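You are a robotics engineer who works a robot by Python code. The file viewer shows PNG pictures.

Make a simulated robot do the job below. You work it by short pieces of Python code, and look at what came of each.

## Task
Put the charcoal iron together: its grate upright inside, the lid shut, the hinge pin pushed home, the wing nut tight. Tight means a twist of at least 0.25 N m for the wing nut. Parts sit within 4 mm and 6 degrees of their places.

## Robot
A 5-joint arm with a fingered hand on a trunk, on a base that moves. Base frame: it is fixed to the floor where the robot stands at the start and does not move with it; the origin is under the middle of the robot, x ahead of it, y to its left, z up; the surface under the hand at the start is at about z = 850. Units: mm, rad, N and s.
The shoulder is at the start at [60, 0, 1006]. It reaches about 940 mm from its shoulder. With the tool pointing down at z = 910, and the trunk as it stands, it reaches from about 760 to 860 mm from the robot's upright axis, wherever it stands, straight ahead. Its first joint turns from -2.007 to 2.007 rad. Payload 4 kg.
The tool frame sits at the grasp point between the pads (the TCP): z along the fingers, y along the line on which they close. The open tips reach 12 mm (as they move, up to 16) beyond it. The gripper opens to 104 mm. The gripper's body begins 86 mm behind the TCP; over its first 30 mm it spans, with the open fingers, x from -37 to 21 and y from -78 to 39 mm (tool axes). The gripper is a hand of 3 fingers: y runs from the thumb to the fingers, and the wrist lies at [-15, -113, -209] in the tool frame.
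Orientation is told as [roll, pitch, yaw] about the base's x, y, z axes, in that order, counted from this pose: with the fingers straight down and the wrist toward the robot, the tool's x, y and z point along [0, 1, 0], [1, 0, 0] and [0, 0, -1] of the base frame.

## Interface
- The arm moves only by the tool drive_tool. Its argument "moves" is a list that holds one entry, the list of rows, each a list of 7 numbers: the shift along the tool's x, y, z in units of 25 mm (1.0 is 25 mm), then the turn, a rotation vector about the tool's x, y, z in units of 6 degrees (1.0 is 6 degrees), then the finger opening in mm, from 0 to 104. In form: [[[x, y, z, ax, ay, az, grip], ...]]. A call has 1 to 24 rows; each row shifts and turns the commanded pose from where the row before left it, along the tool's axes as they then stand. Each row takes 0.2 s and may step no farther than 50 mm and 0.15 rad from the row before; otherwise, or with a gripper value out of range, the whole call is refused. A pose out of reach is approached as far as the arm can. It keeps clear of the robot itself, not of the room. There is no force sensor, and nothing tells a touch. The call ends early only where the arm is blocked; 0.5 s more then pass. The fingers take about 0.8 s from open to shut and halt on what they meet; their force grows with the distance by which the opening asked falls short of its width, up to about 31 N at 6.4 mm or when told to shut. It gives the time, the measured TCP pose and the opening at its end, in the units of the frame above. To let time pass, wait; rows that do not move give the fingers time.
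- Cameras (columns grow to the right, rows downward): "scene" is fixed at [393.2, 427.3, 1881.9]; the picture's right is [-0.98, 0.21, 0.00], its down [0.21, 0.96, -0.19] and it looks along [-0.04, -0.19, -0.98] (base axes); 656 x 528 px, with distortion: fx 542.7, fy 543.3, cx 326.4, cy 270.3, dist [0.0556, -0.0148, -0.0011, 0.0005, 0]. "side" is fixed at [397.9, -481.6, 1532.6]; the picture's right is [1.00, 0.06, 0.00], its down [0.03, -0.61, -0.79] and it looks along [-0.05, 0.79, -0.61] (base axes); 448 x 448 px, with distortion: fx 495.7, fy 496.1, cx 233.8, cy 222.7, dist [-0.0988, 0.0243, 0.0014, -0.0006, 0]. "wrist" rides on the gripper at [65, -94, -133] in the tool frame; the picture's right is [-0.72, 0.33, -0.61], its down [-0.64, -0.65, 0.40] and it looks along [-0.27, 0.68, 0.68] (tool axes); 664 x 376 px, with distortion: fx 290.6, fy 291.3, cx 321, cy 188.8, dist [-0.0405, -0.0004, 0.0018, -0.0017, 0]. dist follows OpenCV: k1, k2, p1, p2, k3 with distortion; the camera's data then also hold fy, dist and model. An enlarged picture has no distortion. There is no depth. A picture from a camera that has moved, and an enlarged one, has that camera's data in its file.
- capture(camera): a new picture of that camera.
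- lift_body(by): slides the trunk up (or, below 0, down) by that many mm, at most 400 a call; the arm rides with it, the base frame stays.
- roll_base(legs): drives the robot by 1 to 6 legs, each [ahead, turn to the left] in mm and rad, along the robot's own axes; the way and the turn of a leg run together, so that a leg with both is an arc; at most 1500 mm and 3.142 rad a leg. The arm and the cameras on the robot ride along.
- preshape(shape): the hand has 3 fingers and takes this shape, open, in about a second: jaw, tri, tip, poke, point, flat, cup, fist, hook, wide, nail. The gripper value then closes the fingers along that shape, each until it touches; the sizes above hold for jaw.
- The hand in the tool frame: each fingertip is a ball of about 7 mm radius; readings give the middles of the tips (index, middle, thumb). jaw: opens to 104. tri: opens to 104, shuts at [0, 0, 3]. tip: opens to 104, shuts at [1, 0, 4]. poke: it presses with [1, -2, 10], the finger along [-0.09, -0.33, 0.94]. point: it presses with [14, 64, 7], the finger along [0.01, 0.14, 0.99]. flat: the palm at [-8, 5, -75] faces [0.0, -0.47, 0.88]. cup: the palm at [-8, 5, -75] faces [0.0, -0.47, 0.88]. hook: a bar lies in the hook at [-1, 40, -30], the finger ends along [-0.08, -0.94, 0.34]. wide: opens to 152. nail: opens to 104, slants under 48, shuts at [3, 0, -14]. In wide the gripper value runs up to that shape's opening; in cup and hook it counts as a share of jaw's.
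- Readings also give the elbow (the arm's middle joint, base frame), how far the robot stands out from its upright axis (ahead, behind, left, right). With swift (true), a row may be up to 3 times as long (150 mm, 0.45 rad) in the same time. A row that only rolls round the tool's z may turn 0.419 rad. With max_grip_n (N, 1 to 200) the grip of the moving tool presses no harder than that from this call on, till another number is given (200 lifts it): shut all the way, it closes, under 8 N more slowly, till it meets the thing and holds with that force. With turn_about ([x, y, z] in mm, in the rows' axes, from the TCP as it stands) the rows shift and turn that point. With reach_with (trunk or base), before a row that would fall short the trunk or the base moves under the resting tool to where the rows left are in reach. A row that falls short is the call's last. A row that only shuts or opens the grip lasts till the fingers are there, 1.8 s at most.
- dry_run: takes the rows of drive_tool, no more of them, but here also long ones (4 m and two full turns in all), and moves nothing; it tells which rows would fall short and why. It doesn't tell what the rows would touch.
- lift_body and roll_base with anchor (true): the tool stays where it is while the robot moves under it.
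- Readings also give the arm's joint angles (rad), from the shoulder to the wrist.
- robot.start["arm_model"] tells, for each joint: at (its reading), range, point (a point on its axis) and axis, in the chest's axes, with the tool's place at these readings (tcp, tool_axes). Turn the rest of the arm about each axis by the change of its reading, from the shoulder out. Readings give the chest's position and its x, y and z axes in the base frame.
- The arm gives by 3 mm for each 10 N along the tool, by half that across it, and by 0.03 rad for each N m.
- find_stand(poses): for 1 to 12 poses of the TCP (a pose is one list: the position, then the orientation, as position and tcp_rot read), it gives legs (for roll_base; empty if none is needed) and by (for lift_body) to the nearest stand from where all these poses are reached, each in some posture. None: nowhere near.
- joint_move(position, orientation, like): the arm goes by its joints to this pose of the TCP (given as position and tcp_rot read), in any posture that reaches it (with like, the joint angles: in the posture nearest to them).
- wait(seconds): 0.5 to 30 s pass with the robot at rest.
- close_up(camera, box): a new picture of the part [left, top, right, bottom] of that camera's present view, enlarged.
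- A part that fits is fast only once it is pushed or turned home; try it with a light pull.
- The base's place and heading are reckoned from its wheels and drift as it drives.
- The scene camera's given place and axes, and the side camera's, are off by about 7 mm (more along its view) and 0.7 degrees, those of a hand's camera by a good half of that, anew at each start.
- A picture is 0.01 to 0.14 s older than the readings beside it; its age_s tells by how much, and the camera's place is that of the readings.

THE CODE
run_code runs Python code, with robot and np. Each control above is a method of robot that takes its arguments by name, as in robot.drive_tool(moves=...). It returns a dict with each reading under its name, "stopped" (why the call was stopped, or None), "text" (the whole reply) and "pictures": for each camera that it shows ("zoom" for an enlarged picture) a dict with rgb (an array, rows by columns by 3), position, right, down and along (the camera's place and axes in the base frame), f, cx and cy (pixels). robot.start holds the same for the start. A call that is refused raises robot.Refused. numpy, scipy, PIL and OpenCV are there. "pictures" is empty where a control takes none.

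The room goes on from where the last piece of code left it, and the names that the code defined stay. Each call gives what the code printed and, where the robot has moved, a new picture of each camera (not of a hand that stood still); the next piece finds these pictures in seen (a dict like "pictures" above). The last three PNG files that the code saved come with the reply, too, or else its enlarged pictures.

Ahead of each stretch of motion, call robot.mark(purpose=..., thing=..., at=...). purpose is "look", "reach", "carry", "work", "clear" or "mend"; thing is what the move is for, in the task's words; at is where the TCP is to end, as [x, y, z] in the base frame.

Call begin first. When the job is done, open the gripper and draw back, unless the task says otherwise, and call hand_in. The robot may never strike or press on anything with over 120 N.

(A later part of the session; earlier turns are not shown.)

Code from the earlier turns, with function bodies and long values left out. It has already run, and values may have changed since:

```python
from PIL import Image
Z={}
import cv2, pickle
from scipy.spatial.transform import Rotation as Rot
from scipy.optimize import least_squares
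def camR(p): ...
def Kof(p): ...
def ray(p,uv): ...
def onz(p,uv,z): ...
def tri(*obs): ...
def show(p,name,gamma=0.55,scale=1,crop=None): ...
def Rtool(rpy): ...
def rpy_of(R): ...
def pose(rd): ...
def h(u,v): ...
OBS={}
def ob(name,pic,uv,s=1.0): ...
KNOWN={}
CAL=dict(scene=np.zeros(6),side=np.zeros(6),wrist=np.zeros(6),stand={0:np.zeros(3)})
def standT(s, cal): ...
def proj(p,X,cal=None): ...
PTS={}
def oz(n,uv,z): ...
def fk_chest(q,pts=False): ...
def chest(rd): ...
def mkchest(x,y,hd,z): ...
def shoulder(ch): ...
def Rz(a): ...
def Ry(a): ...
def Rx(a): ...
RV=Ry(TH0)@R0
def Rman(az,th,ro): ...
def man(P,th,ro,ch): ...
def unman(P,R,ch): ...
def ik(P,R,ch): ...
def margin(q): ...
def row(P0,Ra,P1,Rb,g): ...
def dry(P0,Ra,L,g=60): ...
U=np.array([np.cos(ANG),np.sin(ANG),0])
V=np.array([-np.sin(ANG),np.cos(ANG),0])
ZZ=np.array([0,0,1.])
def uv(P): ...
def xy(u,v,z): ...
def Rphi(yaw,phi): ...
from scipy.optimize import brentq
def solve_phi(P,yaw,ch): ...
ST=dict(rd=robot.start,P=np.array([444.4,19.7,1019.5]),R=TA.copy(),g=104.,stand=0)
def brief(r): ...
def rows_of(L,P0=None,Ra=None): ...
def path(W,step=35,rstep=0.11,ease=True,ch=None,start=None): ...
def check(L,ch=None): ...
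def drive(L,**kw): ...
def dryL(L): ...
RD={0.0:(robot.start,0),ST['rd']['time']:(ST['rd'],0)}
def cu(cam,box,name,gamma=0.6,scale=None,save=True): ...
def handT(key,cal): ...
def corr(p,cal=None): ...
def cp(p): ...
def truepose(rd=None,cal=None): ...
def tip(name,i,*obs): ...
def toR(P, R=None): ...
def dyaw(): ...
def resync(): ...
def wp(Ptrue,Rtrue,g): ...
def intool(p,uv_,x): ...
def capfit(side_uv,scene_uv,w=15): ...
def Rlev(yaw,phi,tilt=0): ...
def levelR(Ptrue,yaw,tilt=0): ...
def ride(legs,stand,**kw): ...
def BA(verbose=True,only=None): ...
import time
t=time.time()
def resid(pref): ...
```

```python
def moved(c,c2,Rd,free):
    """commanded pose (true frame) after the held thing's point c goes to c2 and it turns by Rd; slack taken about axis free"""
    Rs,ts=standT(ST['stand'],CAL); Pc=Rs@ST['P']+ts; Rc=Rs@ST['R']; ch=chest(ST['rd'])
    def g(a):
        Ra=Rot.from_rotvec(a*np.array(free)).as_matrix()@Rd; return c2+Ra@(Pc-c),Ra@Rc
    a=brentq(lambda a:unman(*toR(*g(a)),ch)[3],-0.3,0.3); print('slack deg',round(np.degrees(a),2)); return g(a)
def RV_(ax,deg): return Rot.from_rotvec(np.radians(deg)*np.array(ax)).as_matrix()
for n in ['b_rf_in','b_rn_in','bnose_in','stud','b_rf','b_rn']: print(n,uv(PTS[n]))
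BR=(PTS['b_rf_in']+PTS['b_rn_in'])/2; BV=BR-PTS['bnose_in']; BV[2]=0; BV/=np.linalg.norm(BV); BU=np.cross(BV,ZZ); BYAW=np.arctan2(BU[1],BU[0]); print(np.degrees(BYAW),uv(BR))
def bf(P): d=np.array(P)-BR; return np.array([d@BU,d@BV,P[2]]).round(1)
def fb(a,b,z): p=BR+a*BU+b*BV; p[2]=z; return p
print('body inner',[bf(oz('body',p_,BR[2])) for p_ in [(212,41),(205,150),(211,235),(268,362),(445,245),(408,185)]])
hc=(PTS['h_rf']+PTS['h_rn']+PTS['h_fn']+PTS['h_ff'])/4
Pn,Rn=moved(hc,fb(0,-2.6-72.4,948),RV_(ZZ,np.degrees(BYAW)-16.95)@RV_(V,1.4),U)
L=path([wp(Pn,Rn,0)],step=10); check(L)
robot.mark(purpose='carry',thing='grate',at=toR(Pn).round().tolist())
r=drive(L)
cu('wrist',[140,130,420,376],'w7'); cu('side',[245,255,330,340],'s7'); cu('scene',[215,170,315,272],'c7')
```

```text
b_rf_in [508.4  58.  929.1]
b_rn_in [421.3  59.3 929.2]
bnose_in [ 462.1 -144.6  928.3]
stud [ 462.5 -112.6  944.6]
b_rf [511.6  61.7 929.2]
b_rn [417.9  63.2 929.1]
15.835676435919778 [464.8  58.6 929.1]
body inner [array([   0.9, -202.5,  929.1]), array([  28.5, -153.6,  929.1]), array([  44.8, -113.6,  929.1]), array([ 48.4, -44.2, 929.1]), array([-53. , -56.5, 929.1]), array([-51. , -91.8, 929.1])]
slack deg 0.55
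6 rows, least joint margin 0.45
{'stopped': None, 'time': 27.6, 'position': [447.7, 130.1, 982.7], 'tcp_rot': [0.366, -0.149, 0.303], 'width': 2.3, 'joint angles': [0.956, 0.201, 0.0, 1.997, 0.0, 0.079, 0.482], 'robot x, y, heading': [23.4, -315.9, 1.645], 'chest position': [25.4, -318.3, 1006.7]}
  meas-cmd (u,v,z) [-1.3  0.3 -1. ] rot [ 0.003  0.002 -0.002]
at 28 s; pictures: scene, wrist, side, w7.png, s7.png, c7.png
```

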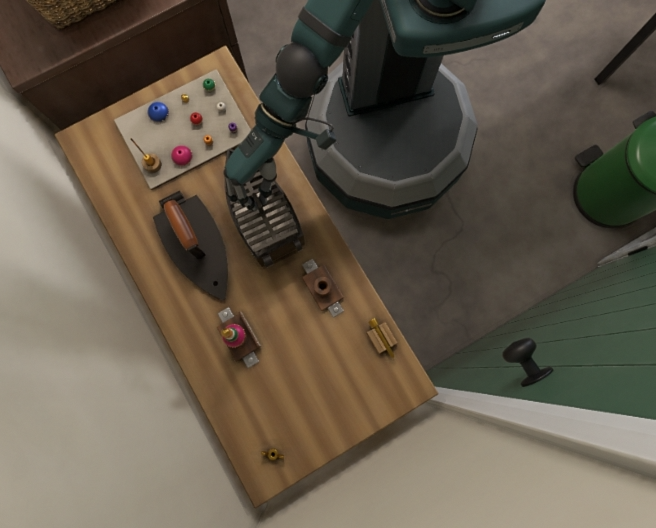

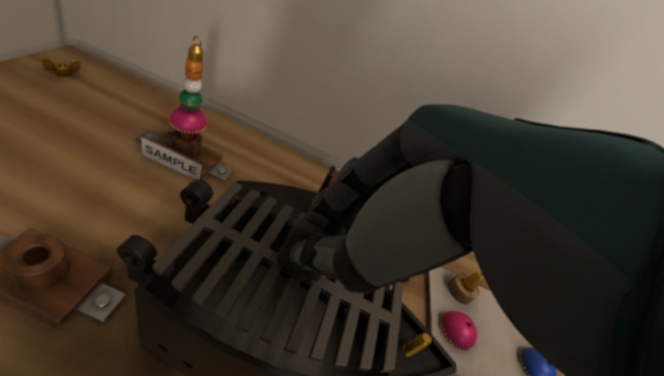

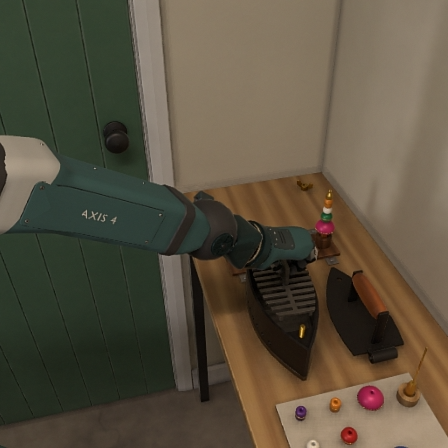

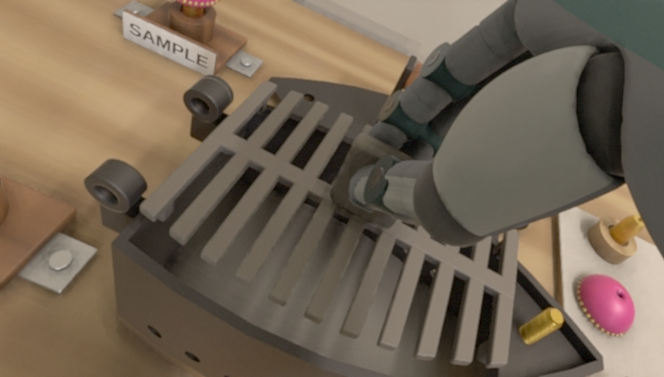

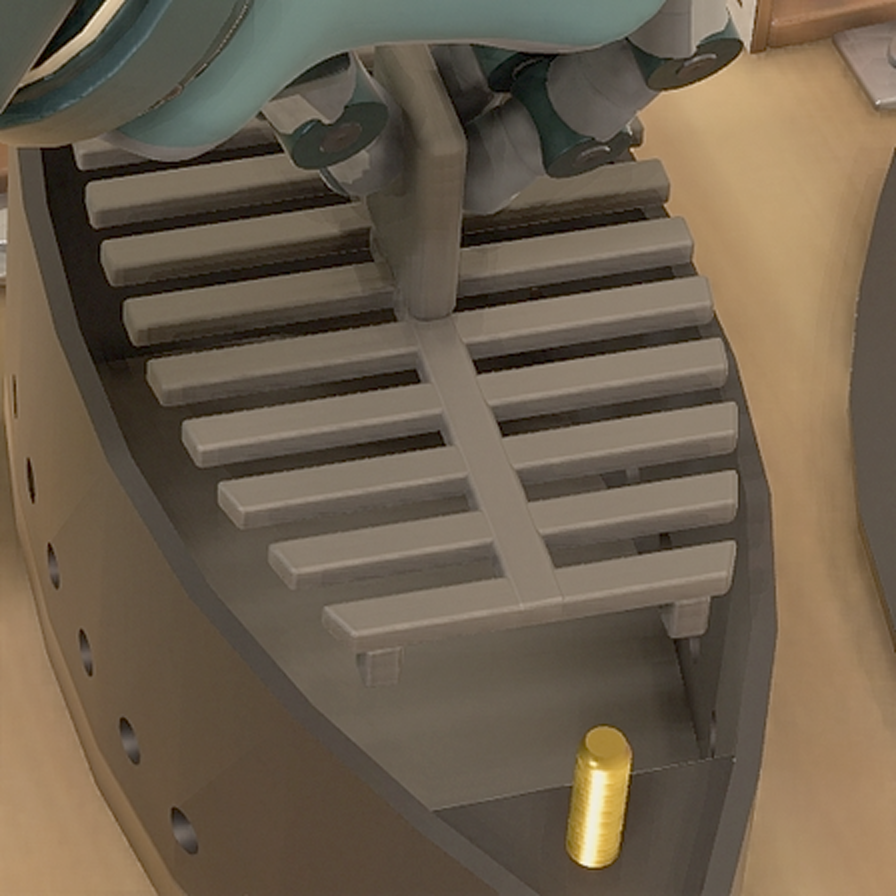

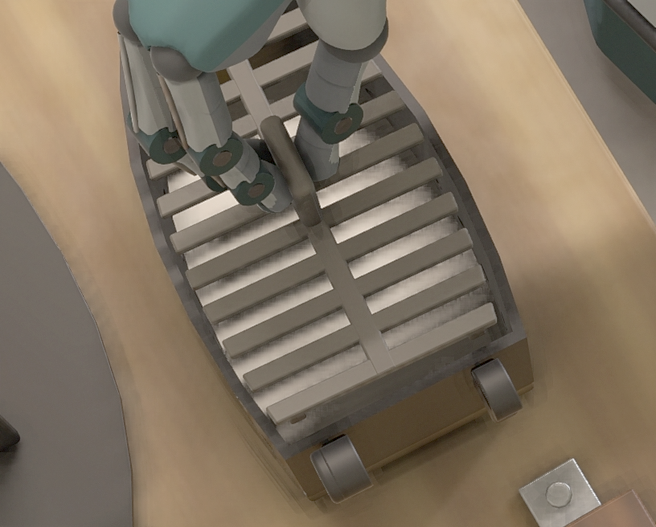

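```python
def T(*o): 
    X,e=tri(*[(cp(Z[a]),u_) for a,u_ in o]); return X,e
for nm,o in dict(rf=[('c7',(274,421)),('w7',(265,81))],rn=[('c7',(497,319)),('w7',(140,208))],fn=[('s7',h(357,636)),('w7',(508,364))],ff=[('s7',h(730,581)),('w7',(517,235))],brn=[('c7',(526,335)),('w7',(112,241))],stud=[('s7',h(605,745)),('w7',(552,317))]).items():
    X,e=T(*o); print(nm,bf(X),e)
print([bf(oz('c7',p_,950)) for p_ in [(274,421),(497,319),(385,371),(240,66)]])
print([bf(oz('s7',h(*p_),950)) for p_ in [(357,636),(730,581),(543,607)]])
print('PIP',bf(T(('c7',(170,146)),('s7',h(696,66)))[0]))
```

```text
rf [ 43.3  -4.  950.2] [1.2, 1.2]
rn [-39.9  -1.4 948.9] [0.6, 0.6]
fn [ -31.1 -146.6  948.8] [0.1, 0.1]
ff [  28.1 -147.4  947.8] [0.7, 0.7]
brn [-47.3   4.2 932.2] [0.4, 0.4]
stud [   0.4 -169.8  942.3] [0.0, 0.0]
[array([ 44. ,  -5.1, 950. ]), array([-39.4,  -1.5, 950. ]), array([  2.8,  -3.1, 950. ]), array([  -1.8, -123.4,  950. ])]
[array([ -31.6, -147.7,  950. ]), array([  26.5, -149.8,  950. ]), array([  -2.7, -148.4,  950. ])]
PIP [  34.6  -91.1 1001.1]
at 28 s; pictures: none, as the robot has not moved
```

```python
cu('scene',[245,212,315,268],'c7b',gamma=0.5,scale=2); show(Z['c6'],'c6x',0.5,scale=4,crop=(260,290,480,470))
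```

```text
at 28 s; pictures: c7b.png, c6x.png
```

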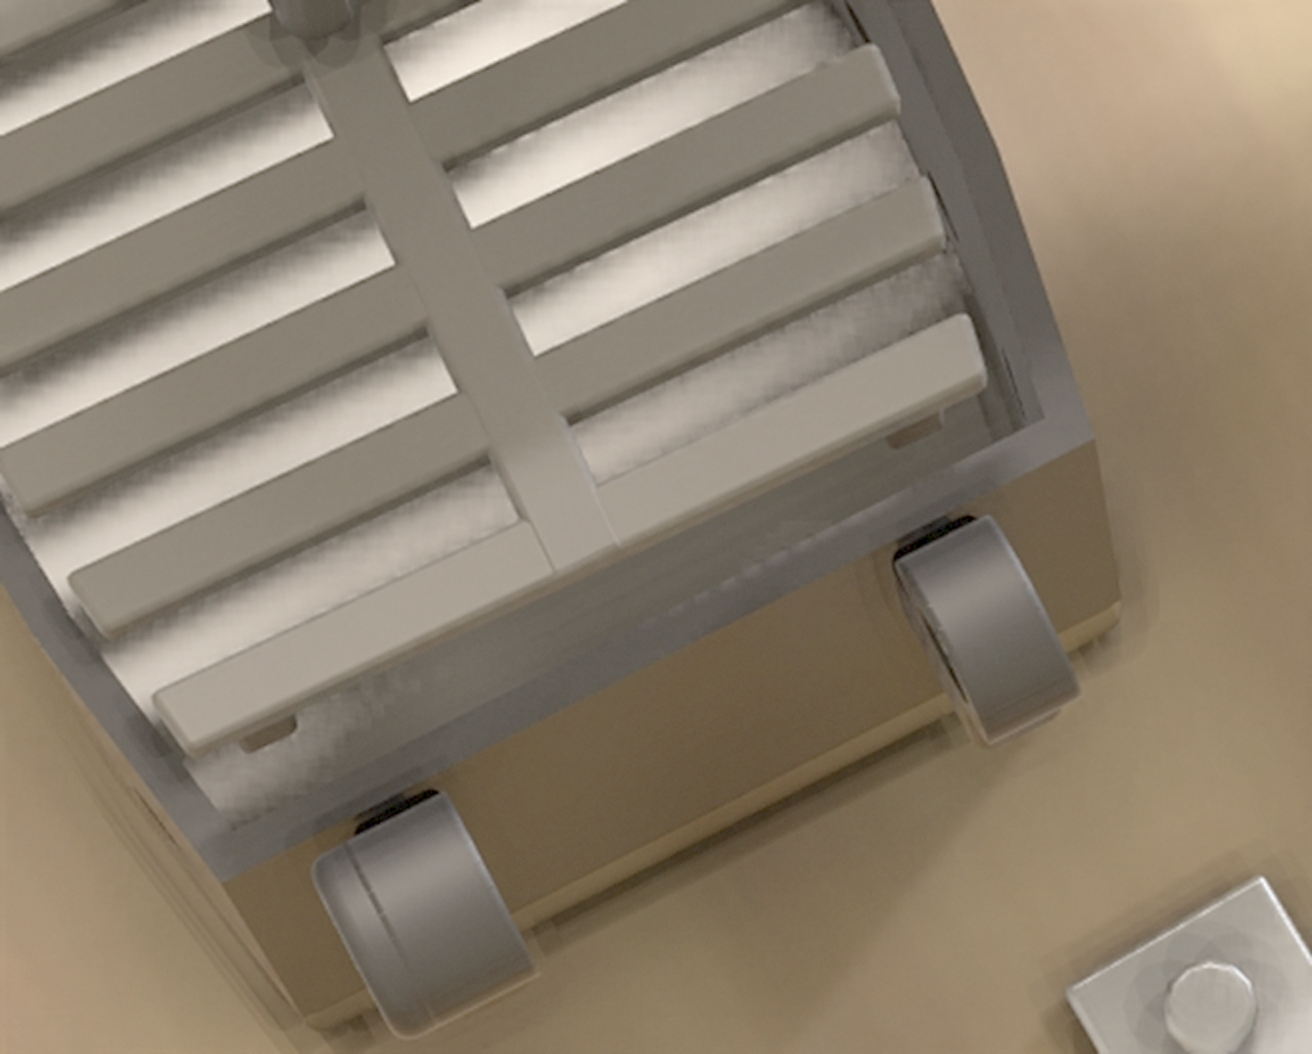

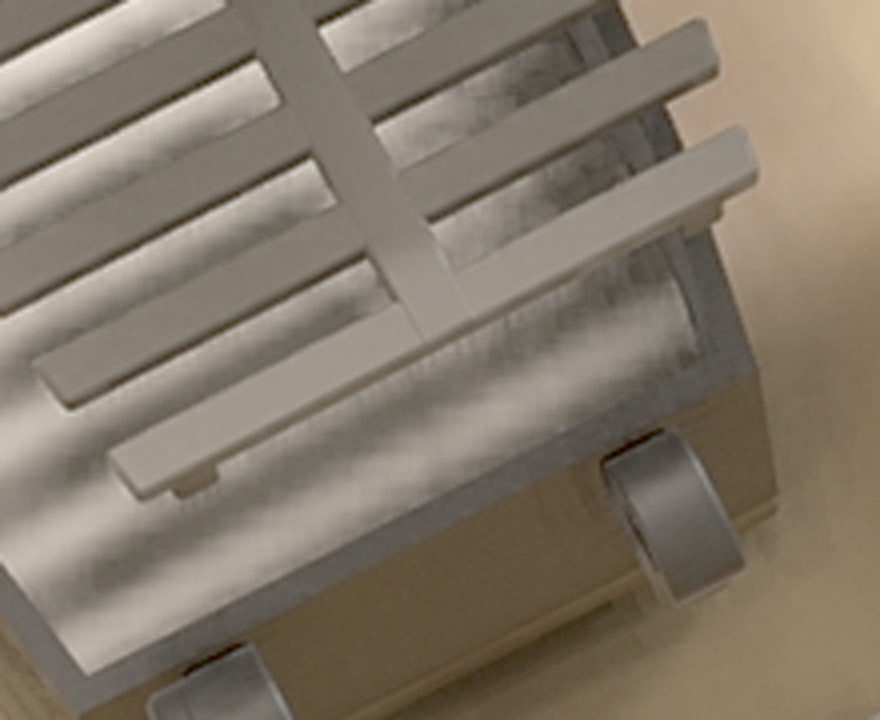

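```python
def cur(): 
    az,th,ro,off=unman(ST['P'],ST['R'],chest(ST['rd'])); return np.r_[ST['P'],th,ro,ST['g']]
def seq(*segs):
    L=[]; st=cur()
    for W,kw in segs:
        L+=path(W,start=st,**kw); w=W[-1]; st=np.r_[w[0],w[1],w[2],w[3]]
    return L
hc=fb(0.1,-75.3,949.3)
Pa,Ra=moved(hc,fb(0,-75,940),RV_(ZZ,1.6),U); Pb=Pa+[0,0,-56]; Pc_=Pa+[0,0,-66.5]
L=seq(([wp(Pa,Ra,0)],dict(step=5,ease=False)),([wp(Pb,Ra,0)],dict(step=10,ease=False)),([wp(Pc_,Ra,0)],dict(step=4,ease=False))); check(L)
robot.mark(purpose='carry',thing='grate',at=toR(Pc_).round().tolist())
r=drive(L); print(r['fingertips'])
cu('wrist',[140,130,420,376],'w8'); cu('side',[245,255,330,340],'s8'); cu('scene',[215,170,315,272],'c8')
```

```text
slack deg -1.76
11 rows, least joint margin 0.51
{'stopped': None, 'time': 30.3, 'position': [447.7, 131.6, 907.6], 'tcp_rot': [0.333, -0.148, 0.34], 'width': 1.6, 'joint angles': [0.951, 0.337, 0.0, 2.049, 0.0, -0.098, 0.442], 'robot x, y, heading': [23.4, -316.0, 1.645], 'chest position': [25.4, -318.8, 1006.8]}
  meas-cmd (u,v,z) [-0.7  0.2 -0.3] rot [0.001 0.002 0.003]
[[7.1, 9.5, 4.5], [-10.7, 9.1, 3.8], [1.8, -7.8, 1.5]]
at 30 s; pictures: scene, wrist, side, w8.png, s8.png, c8.png
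```

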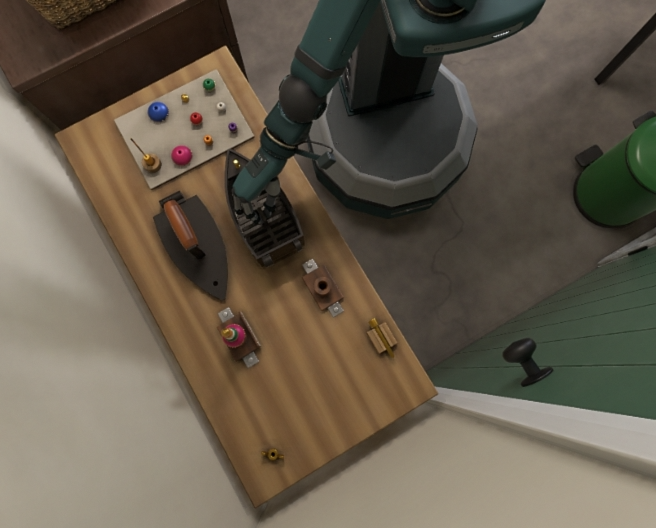

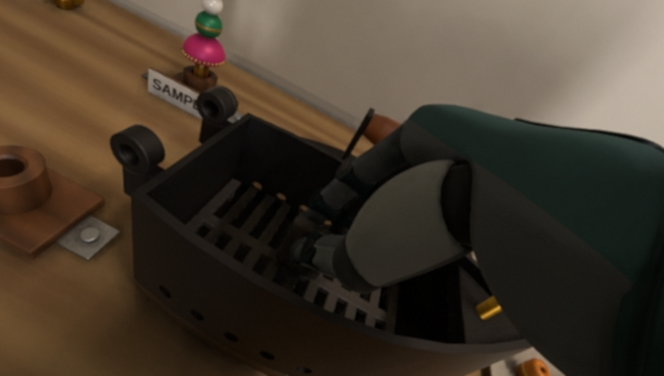

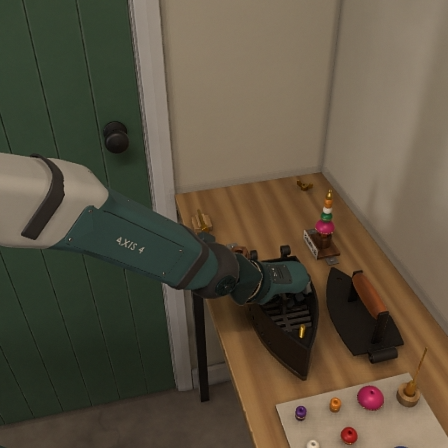

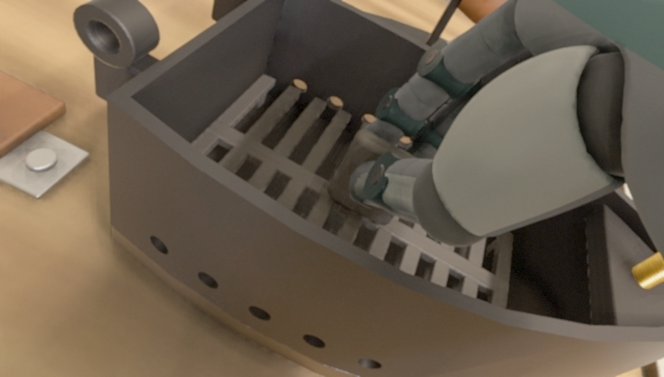

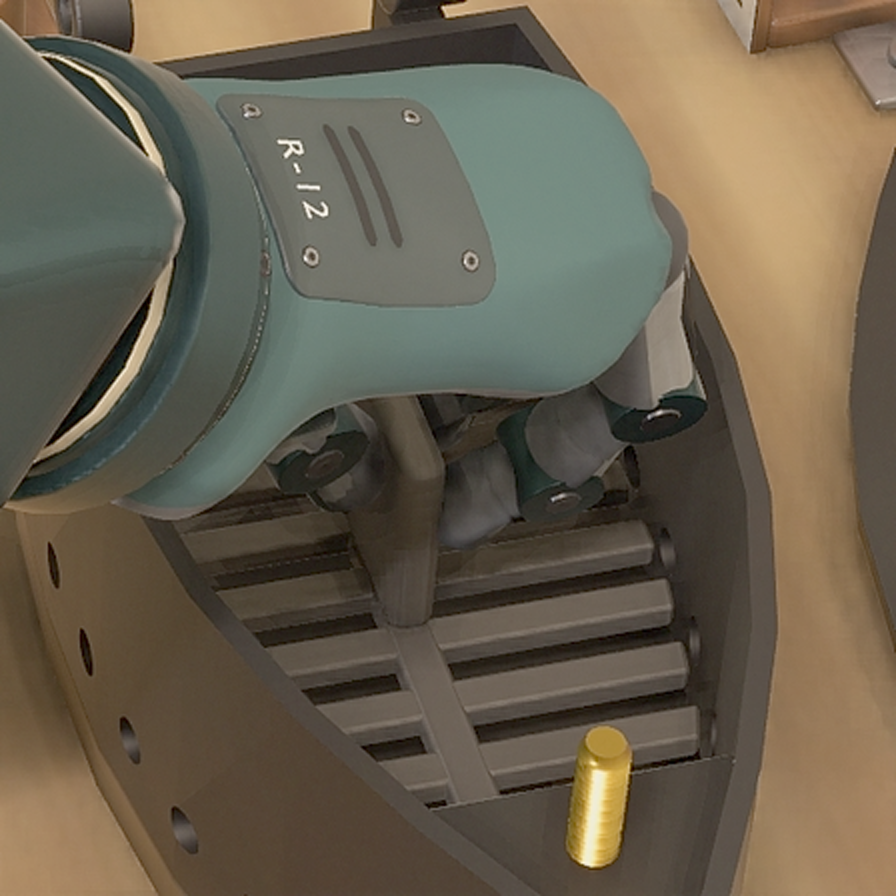

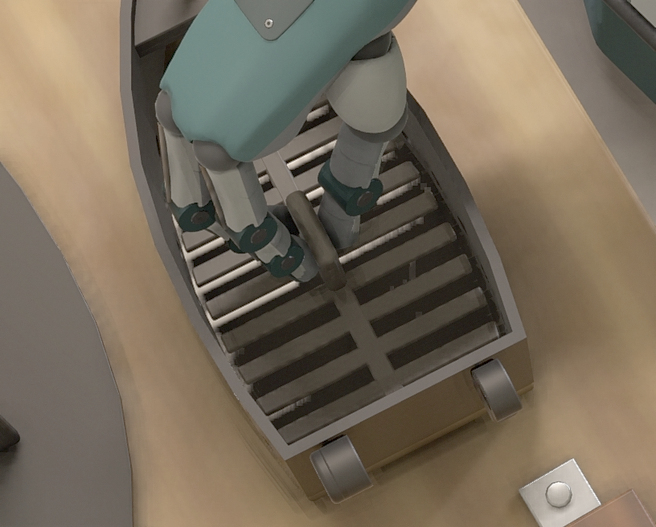

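```python
robot.mark(purpose='clear',thing='grate',at=(ST['P']+[0,0,130]).round().tolist())
Pd=ST['P']+[0,0,-1.2]
r=drive([(Pd,ST['R'],0.),(Pd,ST['R'],17.)])
def lift(by):
    r=robot.lift_body(by=by); brief(r); dz=r['chest position'][2]-ST['rd']['chest position'][2]
    ST['P']=ST['P']+[0,0,dz]; ST['rd']=r; print(uv(pose(r)[0]-ST['P'])); return r
r=lift(130)
cu('side',[245,255,330,340],'s9'); cu('scene',[215,170,315,272],'c9'); cu('wrist',[110,150,440,376],'w9')
```

```text
{'stopped': None, 'time': 31.8, 'position': [444.7, 131.6, 904.6], 'tcp_rot': [0.333, -0.146, 0.34], 'width': 18.8, 'joint angles': [0.951, 0.339, 0.0, 2.056, 0.0, -0.105, 0.442], 'robot x, y, heading': [23.4, -315.9, 1.645], 'chest position': [25.2, -318.4, 1006.7]}
  meas-cmd (u,v,z) [-3.6  1.1 -2.1] rot [-0.     0.004  0.003]
{'stopped': None, 'time': 33.9, 'position': [446.2, 130.6, 1033.3], 'tcp_rot': [0.333, -0.146, 0.34], 'width': 16.0, 'joint angles': [0.951, 0.34, 0.0, 2.056, 0.0, -0.106, 0.442], 'robot x, y, heading': [23.4, -316.0, 1.645], 'chest position': [23.2, -319.3, 1134.4]}
[-2.4 -0.3 -1.1]
at 34 s; pictures: scene, wrist, side, s9.png, c9.png, w9.png
```

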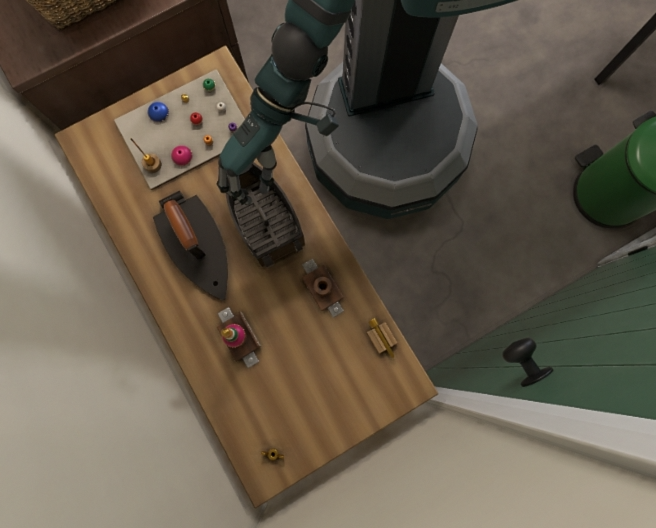

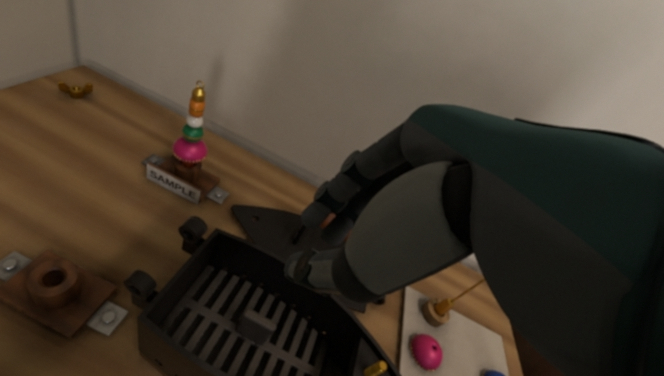

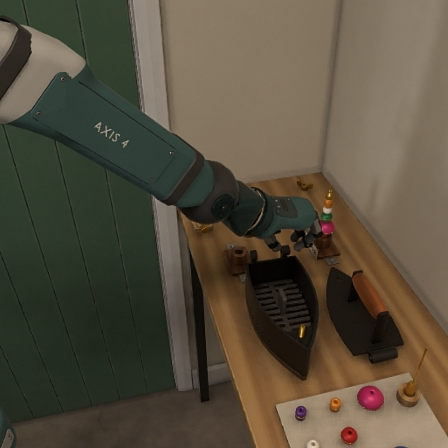

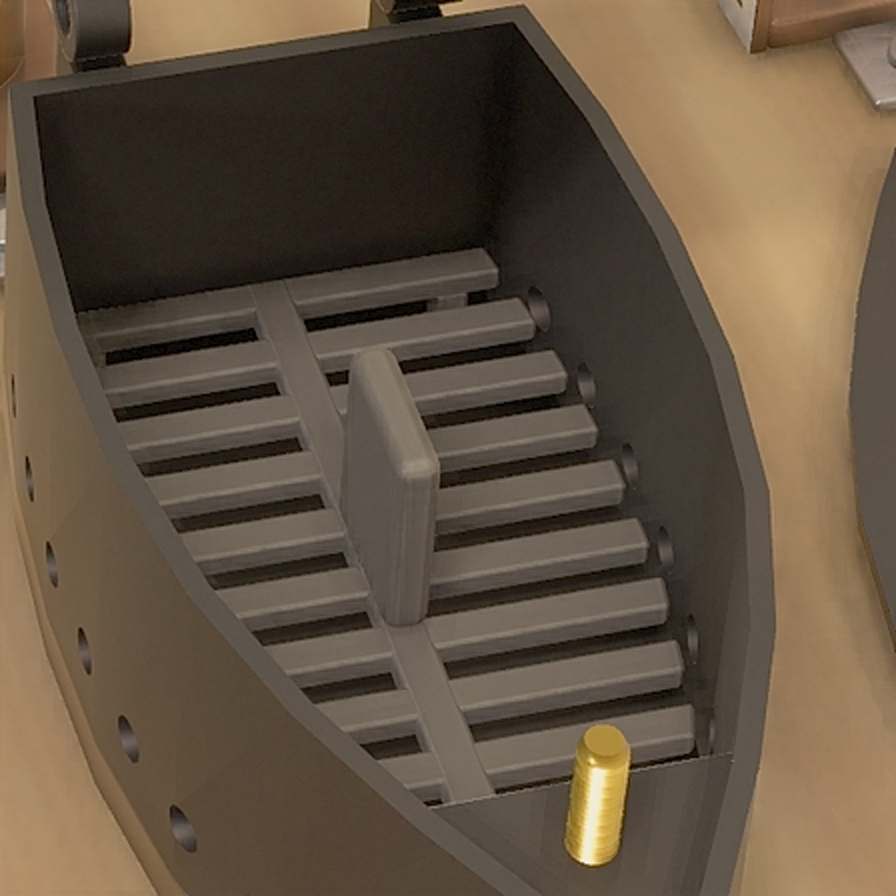

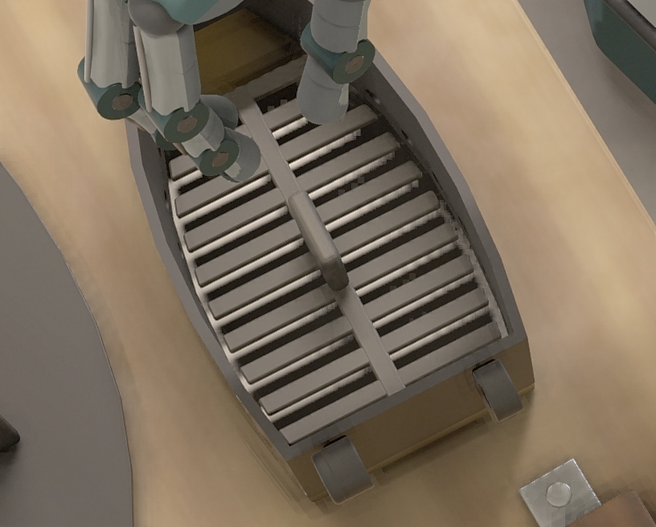

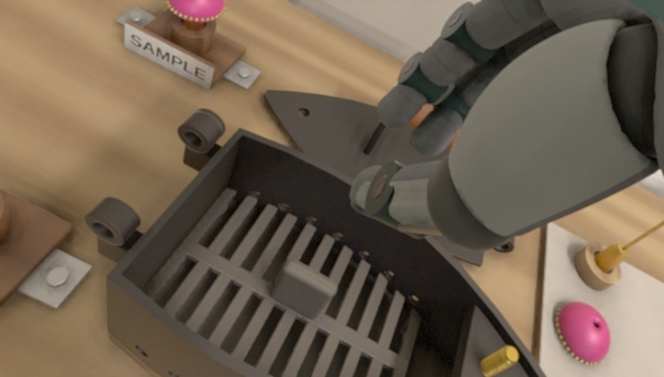

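```python
ob('stud2','s9',h(603,743));ob('stud2','w9',(511,355),1.5)
ob('b2_rf','s9',h(523,6));ob('b2_rf','c9',(287,460));ob('b2_rf','w9',(240,128))
ob('b2_rn','s9',h(10,86));ob('b2_rn','c9',(526,335));ob('b2_rn','w9',(108,275),1.5)
ob('scrA','w9',(57,276));ob('pink','w9',(598,323));ob('lid_hole','w9',(303,112));ob('scrC','w9',(242,73))
for pic,d in {'s8':dict(B=h(251,110),A=h(310,258),D=h(411,117),C=h(471,261)),'c8':dict(D=(269,23))}.items():
    for k,v in d.items(): ob('T:'+k,pic,v,1.0)
BA(only=['lid','post','b2','stud','b_r'])
print('tab',bf(T(('c9',(298,200)),('s9',h(418,463)))[0]),bf(T(('c9',(337,276)),('s9',h(375,356)))[0]))
print('spine front',bf(oz('c9',(238,92),873.7)),'rear',bf(oz('s9',h(268,283),873.7)), bf(T(('s9',h(484,249)),('w9',(228,188)))[0]))
hz=922
print('handle',[uv(oz('lidrear',p_,hz)) for p_ in [(240,345),(345,290),(215,290),(318,232),(180,180),(255,143),(340,493),(416,460)]])
o,v=ray(cp(Z['slid']),h(517,458)); print('handle end low',[uv(o+v*t) for t in (850,860,870)])
print('lid knuckle',[uv(oz('lidrear',p_,863)) for p_ in [(144,149),(291,73),(325,135),(175,205)]], 'bracket',[uv(oz('lidrear',p_,863)) for p_ in [(330,149),(318,128)]])
print('lid bore',uv(T(('slid',h(474,785)),('wnose',(306,75)))[0]))
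print('body kn',[bf(oz('hinge',p_,940)) for p_ in [(164,375),(212,346),(247,413),(198,438),(384,259),(418,242),(451,307),(417,325)]])
print('near bore',T(('shinge',h(228,328)),('w8',(102,36))),bf(T(('shinge',h(228,328)),('w8',(102,36)))[0]),bf(T(('shinge',h(228,328)),('w7',(103,192)))[0]))
print('far bore',bf(T(('shinge',h(588,275)),('w7',(201,105)))[0]),bf(T(('shinge',h(588,275)),('whinge',(125,88)))[0]))
```

```text
{'scene': array([ -0.879,  -7.678,  -2.379, -17.277,   0.3  ,  -7.845]), 'side': array([-0.147, -2.086, -6.814, -3.012,  0.846,  3.093]), 'wrist': array([-3.581,  4.551,  4.569, -0.714,  1.962,  0.847]), 'stand': {0: array([0., 0., 0.]), 1: array([  5.385, -13.253, -28.546]), 2: array([  4.664, -13.453, -29.417])}}
{22.0: array([ 0.2, -0.2,  0.2,  0.1,  0.4,  0.2]), 26.3: array([ 0.5,  0.2,  0.6,  1.4, -0. ,  1.1]), 30.3: array([-0.6,  0.3, -0.5, -0.1, -1. , -0.6]), 33.9: array([ 0.1, -0.6, -0.5, -0.3, -0.4, -0.6])}
stud [ 462.6 -112.9  945.1]; lid_rn [ 557.9 -125.8  858.5]; lid_rf [ 652.  -125.6  858.2]; lid_hole [604.1  49.3 859.3]; lid_nose [604.6  84.9 857.7]; b_rf [511.8  61.6 929.4]; b_rf_in [508.5  57.9 929.3]; b_rn_in [421.4  59.1 929.2]; post_r [ 604.6 -110.6  934.9]; post_f [604.1 -10.7 934.9]; b_rn [418.   63.1 929.2]; stud2 [ 462.2 -112.7  945. ]; b2_rf [511.5  62.  929.3]; b2_rn [417.7  62.6 929.8]; 
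big: [('bnose_in', 'w6', array([ 3.8, -0.1])), ('h_ff', 'w6', array([ 0.4, -3.2])), ('tab_f', 'w1grate', array([5.4, 1.5])), ('md2', 'w2grate', array([-0.6,  5.9])), ('ix3', 'c3', array([-2.2,  7. ])), ('th3', 's3', array([ 0.1, -7.4]))]
tab [  0.9 -83.  913.1] [  2.  -53.1 908.2]
spine front [   1.1 -143.9  873.7] rear [  1.1   0.9 873.7] [ 41.5  -1.2 875.6]
handle [array([621.2, -62.3, 922. ]), array([590.8, -62.6, 922. ]), array([620.5, -78.6, 922. ]), array([590.2, -79.9, 922. ]), array([ 615.7, -109.9,  922. ]), array([ 594.1, -109.6,  922. ]), array([615.6, -14.6, 922. ]), array([594.5, -13.1, 922. ])]
handle end low [array([ 593.2, -110.9,  921.7]), array([ 597.3, -105.3,  914.5]), array([601.4, -99.8, 907.2])]
lid knuckle [array([ 627.9, -147.2,  863. ]), array([ 582.4, -147.5,  863. ]), array([ 582. , -126.9,  863. ]), array([ 627.3, -128.6,  863. ])] bracket [array([ 582.6, -122.5,  863. ]), array([ 582.9, -129.6,  863. ])]
lid bore [ 581.6 -139.4  860.1]
body kn [array([ 38.7,   9.3, 940. ]), array([ 24.6,   8.3, 940. ]), array([ 24.6,  27.8, 940. ]), array([ 38.3,  27.7, 940. ]), array([-24.1,   8.4, 940. ]), array([-33.8,   8.6, 940. ]), array([-33.4,  27.5, 940. ]), array([-23.7,  27.5, 940. ])]
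near bore (array([391.223, 196.296, 933.246]), [0.3, 0.3]) [-34.1  17.3 933.2] [-33.   21.2 930. ]
far bore [ 24.4  18.3 932.5] [ 24.1  17.3 933.5]
at 34 s; pictures: none, as the robot has not moved
```

```python
def overlay(pic,name,polys,gamma=0.55,scale=2,crop=None):
    p=Z[pic]; im=(255*(p['rgb']/255.)**gamma).astype(np.uint8); im=cv2.resize(im,None,fx=scale,fy=scale,interpolation=cv2.INTER_CUBIC).copy()
    for pl,col in polys:
        q=(proj(p,np.array(pl))+.5)*scale-.5
        if len(q)==1: cv2.circle(im,tuple(np.round(q[0]*16).astype(int).tolist()),40,col,1,cv2.LINE_AA,4)
        else: cv2.polylines(im,[np.round(q*16).astype(np.int32)],False,col,1,cv2.LINE_AA,4)
    if crop is not None: im=im[crop[1]*scale:crop[3]*scale,crop[0]*scale:crop[2]*scale]
    Image.fromarray(im).save(name+'.png')
def gmodel(f,z):
    P=[]
    for k in range(11):
        b=-k*13.75
        P.append(([f(-25,b,z),f(25,b,z),f(25,b-7,z),f(-25,b-7,z),f(-25,b,z)],(255,0,0)))
    P.append(([f(-3.5,0,z),f(-3.5,-144.5,z),f(3.5,-144.5,z),f(3.5,0,z)],(0,255,0))); return P
g0=(PTS['g_rf']+PTS['g_rn'])/2; gv=g0-(PTS['g_ff']+PTS['g_fn'])/2; print(np.linalg.norm(gv),g0[2]); gv[2]=0; gv/=np.linalg.norm(gv); gu=np.cross(gv,ZZ)
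overlay('gratec','o1',gmodel(lambda a,b,z:np.r_[(g0+a*gu+b*gv)[:2],z],863.6),scale=1)
overlay('c9','o2',gmodel(lambda a,b,z:fb(a,b-2.5,z),873.7),crop=(120,40,560,480))
overlay('s9','o3',gmodel(lambda a,b,z:fb(a,b-2.5,z),873.7))
```

```text
144.98794784871941 862.152542664638
at 34 s; pictures: o1.png, o2.png, o3.png
```

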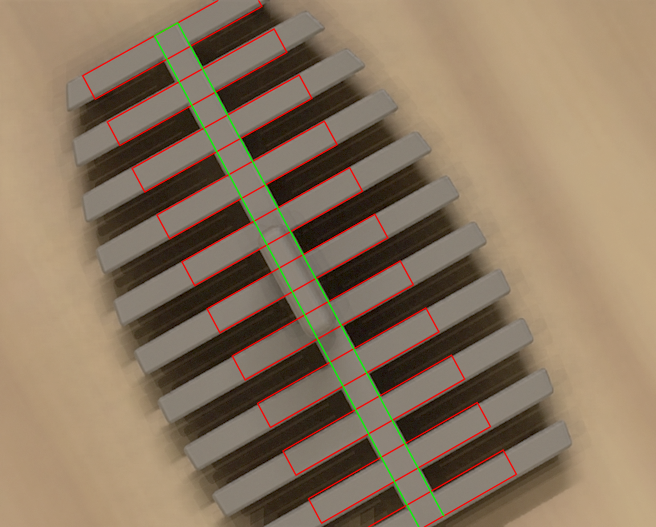

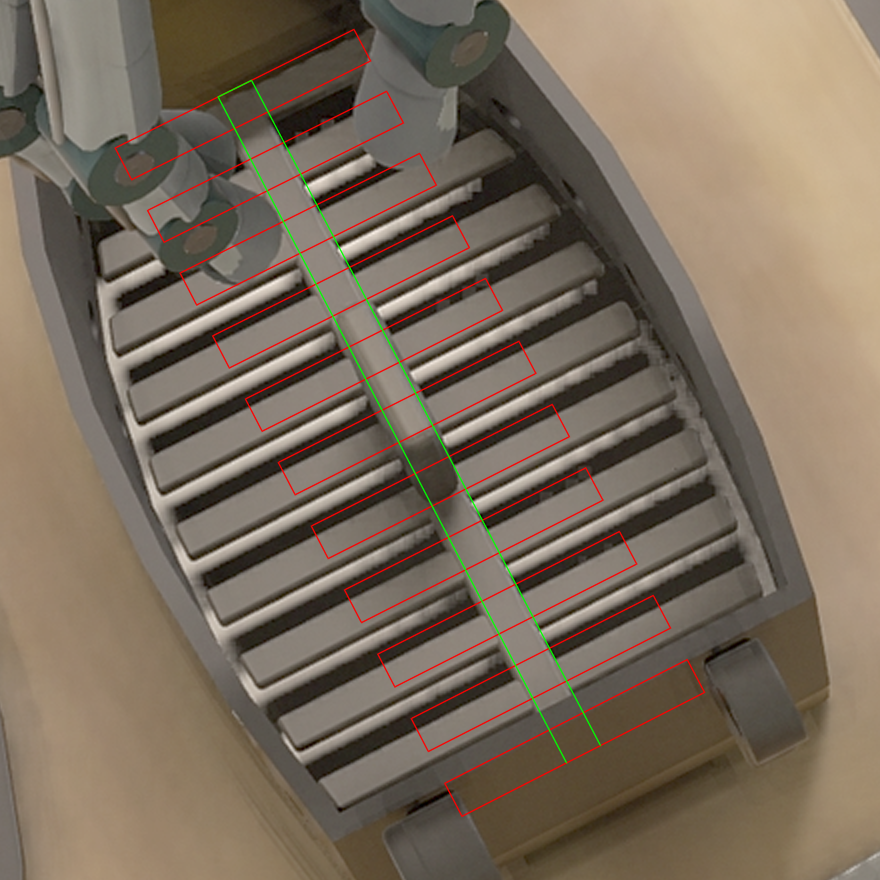

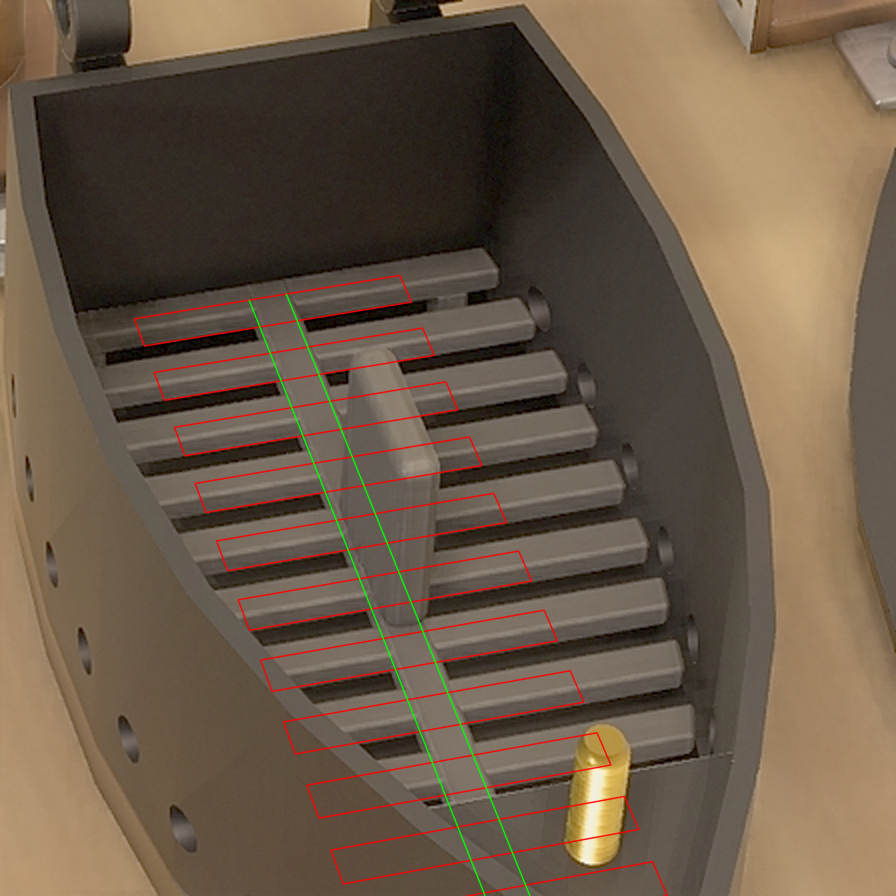

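```python
LR=(PTS['lid_rn']+PTS['lid_rf'])/2; LV=PTS['lid_hole']-LR; LV[2]=0; print(np.linalg.norm(LV)); LV/=np.linalg.norm(LV); LU=np.cross(LV,ZZ); LYAW=np.arctan2(LU[1],LU[0]); print(np.degrees(LYAW),uv(LR))
HC=LR+66.5*LV; HC[2]=924
RL=Rz(LYAW+np.pi)@RV
GL=HC+RL@np.array([0,0,1.0]); print(uv(GL))
P1=GL+xy(-14,0,48)
w1=wp(P1,RL,56); w2=wp(GL,RL,54); st=cur(); print(st,w1)
wm=(toR(xy(545,-42,1020)),0.1,st[4]+0.62*(w1[2]-st[4]),50)
L=path([wm,w1,w2],step=20,rstep=0.14); check(L); dryL(L)
print([round(margin(ik(P,R,chest(ST['rd']))),2) for P,R,g in L])
```

```text
174.99643582063973
16.87806906346964 [ 604.9 -125.7  858.3]
[605.2 -59.2 923.2]
[ 448.451  131.566 1034.392    0.854   -0.441   17.   ] (array([580.972, 128.556, 971.201]), np.float64(5.9879446896860405e-06), np.float64(2.824084607063438), 56)
29 rows, least joint margin 0.17
every row is in reach
fingertips at the last pose, as now bent (base frame): [[556.0, 121.0, 977.0], [553.0, 138.0, 978.0], [581.0, 131.0, 998.0]]
[0.56, 0.63, 0.71, 0.75, 0.79, 0.83, 0.87, 0.91, 0.95, 0.99, 1.02, 1.02, 0.97, 0.92, 0.88, 0.84, 0.82, 0.8, 0.79, 0.79, 0.77, 0.63, 0.48, 0.33, 0.19, 0.17, 0.17, 0.17, 0.17]
at 34 s; pictures: scene, wrist, side
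```

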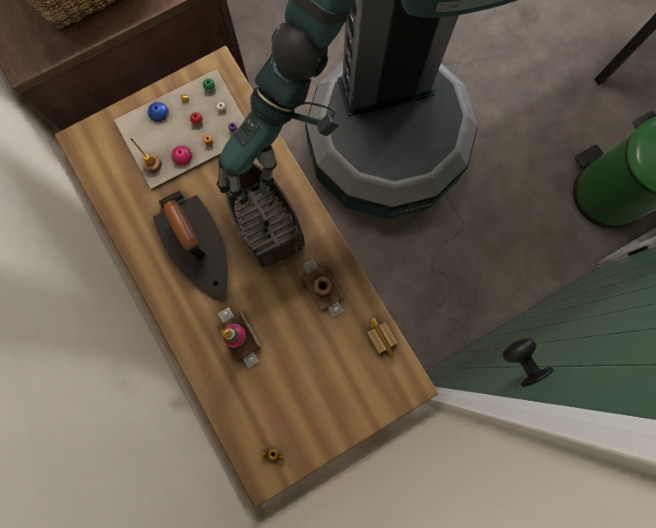

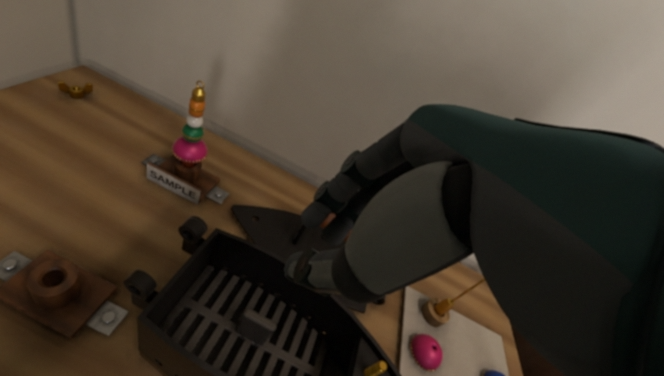

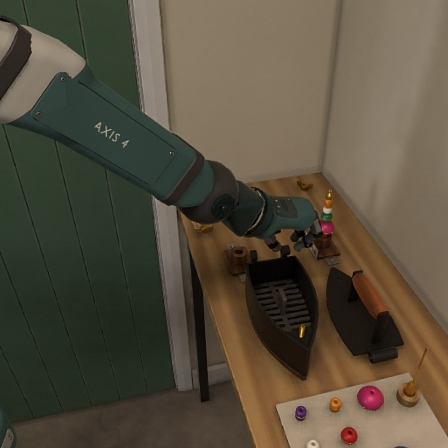

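```python
La=path([wm,w1],step=20,rstep=0.145); print(len(La))
robot.mark(purpose='reach',thing='lid',at=toR(GL).round().tolist())
r=drive(La)
if not r['stopped']:
    r=drive(path([w2],step=12))
print(r['fingertips'],uv(truepose()[0]))
cu('side',[315,245,410,340],'s10'); cu('scene',[135,170,245,270],'c10'); cu('wrist',[150,110,450,376],'w10')
```

```text
26
{'stopped': None, 'time': 39.3, 'position': [573.2, 129.3, 977.2], 'tcp_rot': [-0.001, 0.646, -2.937], 'width': 54.5, 'joint angles': [0.988, 0.979, 0.0, 0.927, 0.0, 1.232, -2.691], 'robot x, y, heading': [23.4, -316.0, 1.645], 'chest position': [23.4, -319.3, 1134.4]}
  meas-cmd (u,v,z) [-2.2  1.2 -0.8] rot [-0.     0.001  0.005]
{'stopped': None, 'time': 40.2, 'position': [578.9, 127.8, 969.7], 'tcp_rot': [-0.001, 0.647, -2.821], 'width': 55.5, 'joint angles': [0.998, 0.988, 0.0, 0.93, 0.0, 1.222, -2.82], 'robot x, y, heading': [23.4, -316.0, 1.645], 'chest position': [23.4, -319.2, 1134.4]}
  meas-cmd (u,v,z) [-2.2 -0.1 -1.5] rot [ 0.001 -0.001 -0.003]
{'stopped': None, 'time': 41.9, 'position': [591.2, 133.2, 922.0], 'tcp_rot': [0.001, 0.647, -2.821], 'width': 54.0, 'joint angles': [1.004, 1.105, 0.0, 0.846, 0.0, 1.187, -2.826], 'robot x, y, heading': [23.4, -316.0, 1.645], 'chest position': [23.6, -319.1, 1134.4]}
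  meas-cmd (u,v,z) [-2.9  1.1 -1.2] rot [-0.    -0.001 -0.004]
[[5.2, 34.3, 4.9], [-11.0, 33.5, 4.4], [0.7, -34.9, 3.6]] [602.4 -58.  922. ]
at 42 s; pictures: scene, wrist, side, s10.png, c10.png, w10.png
```

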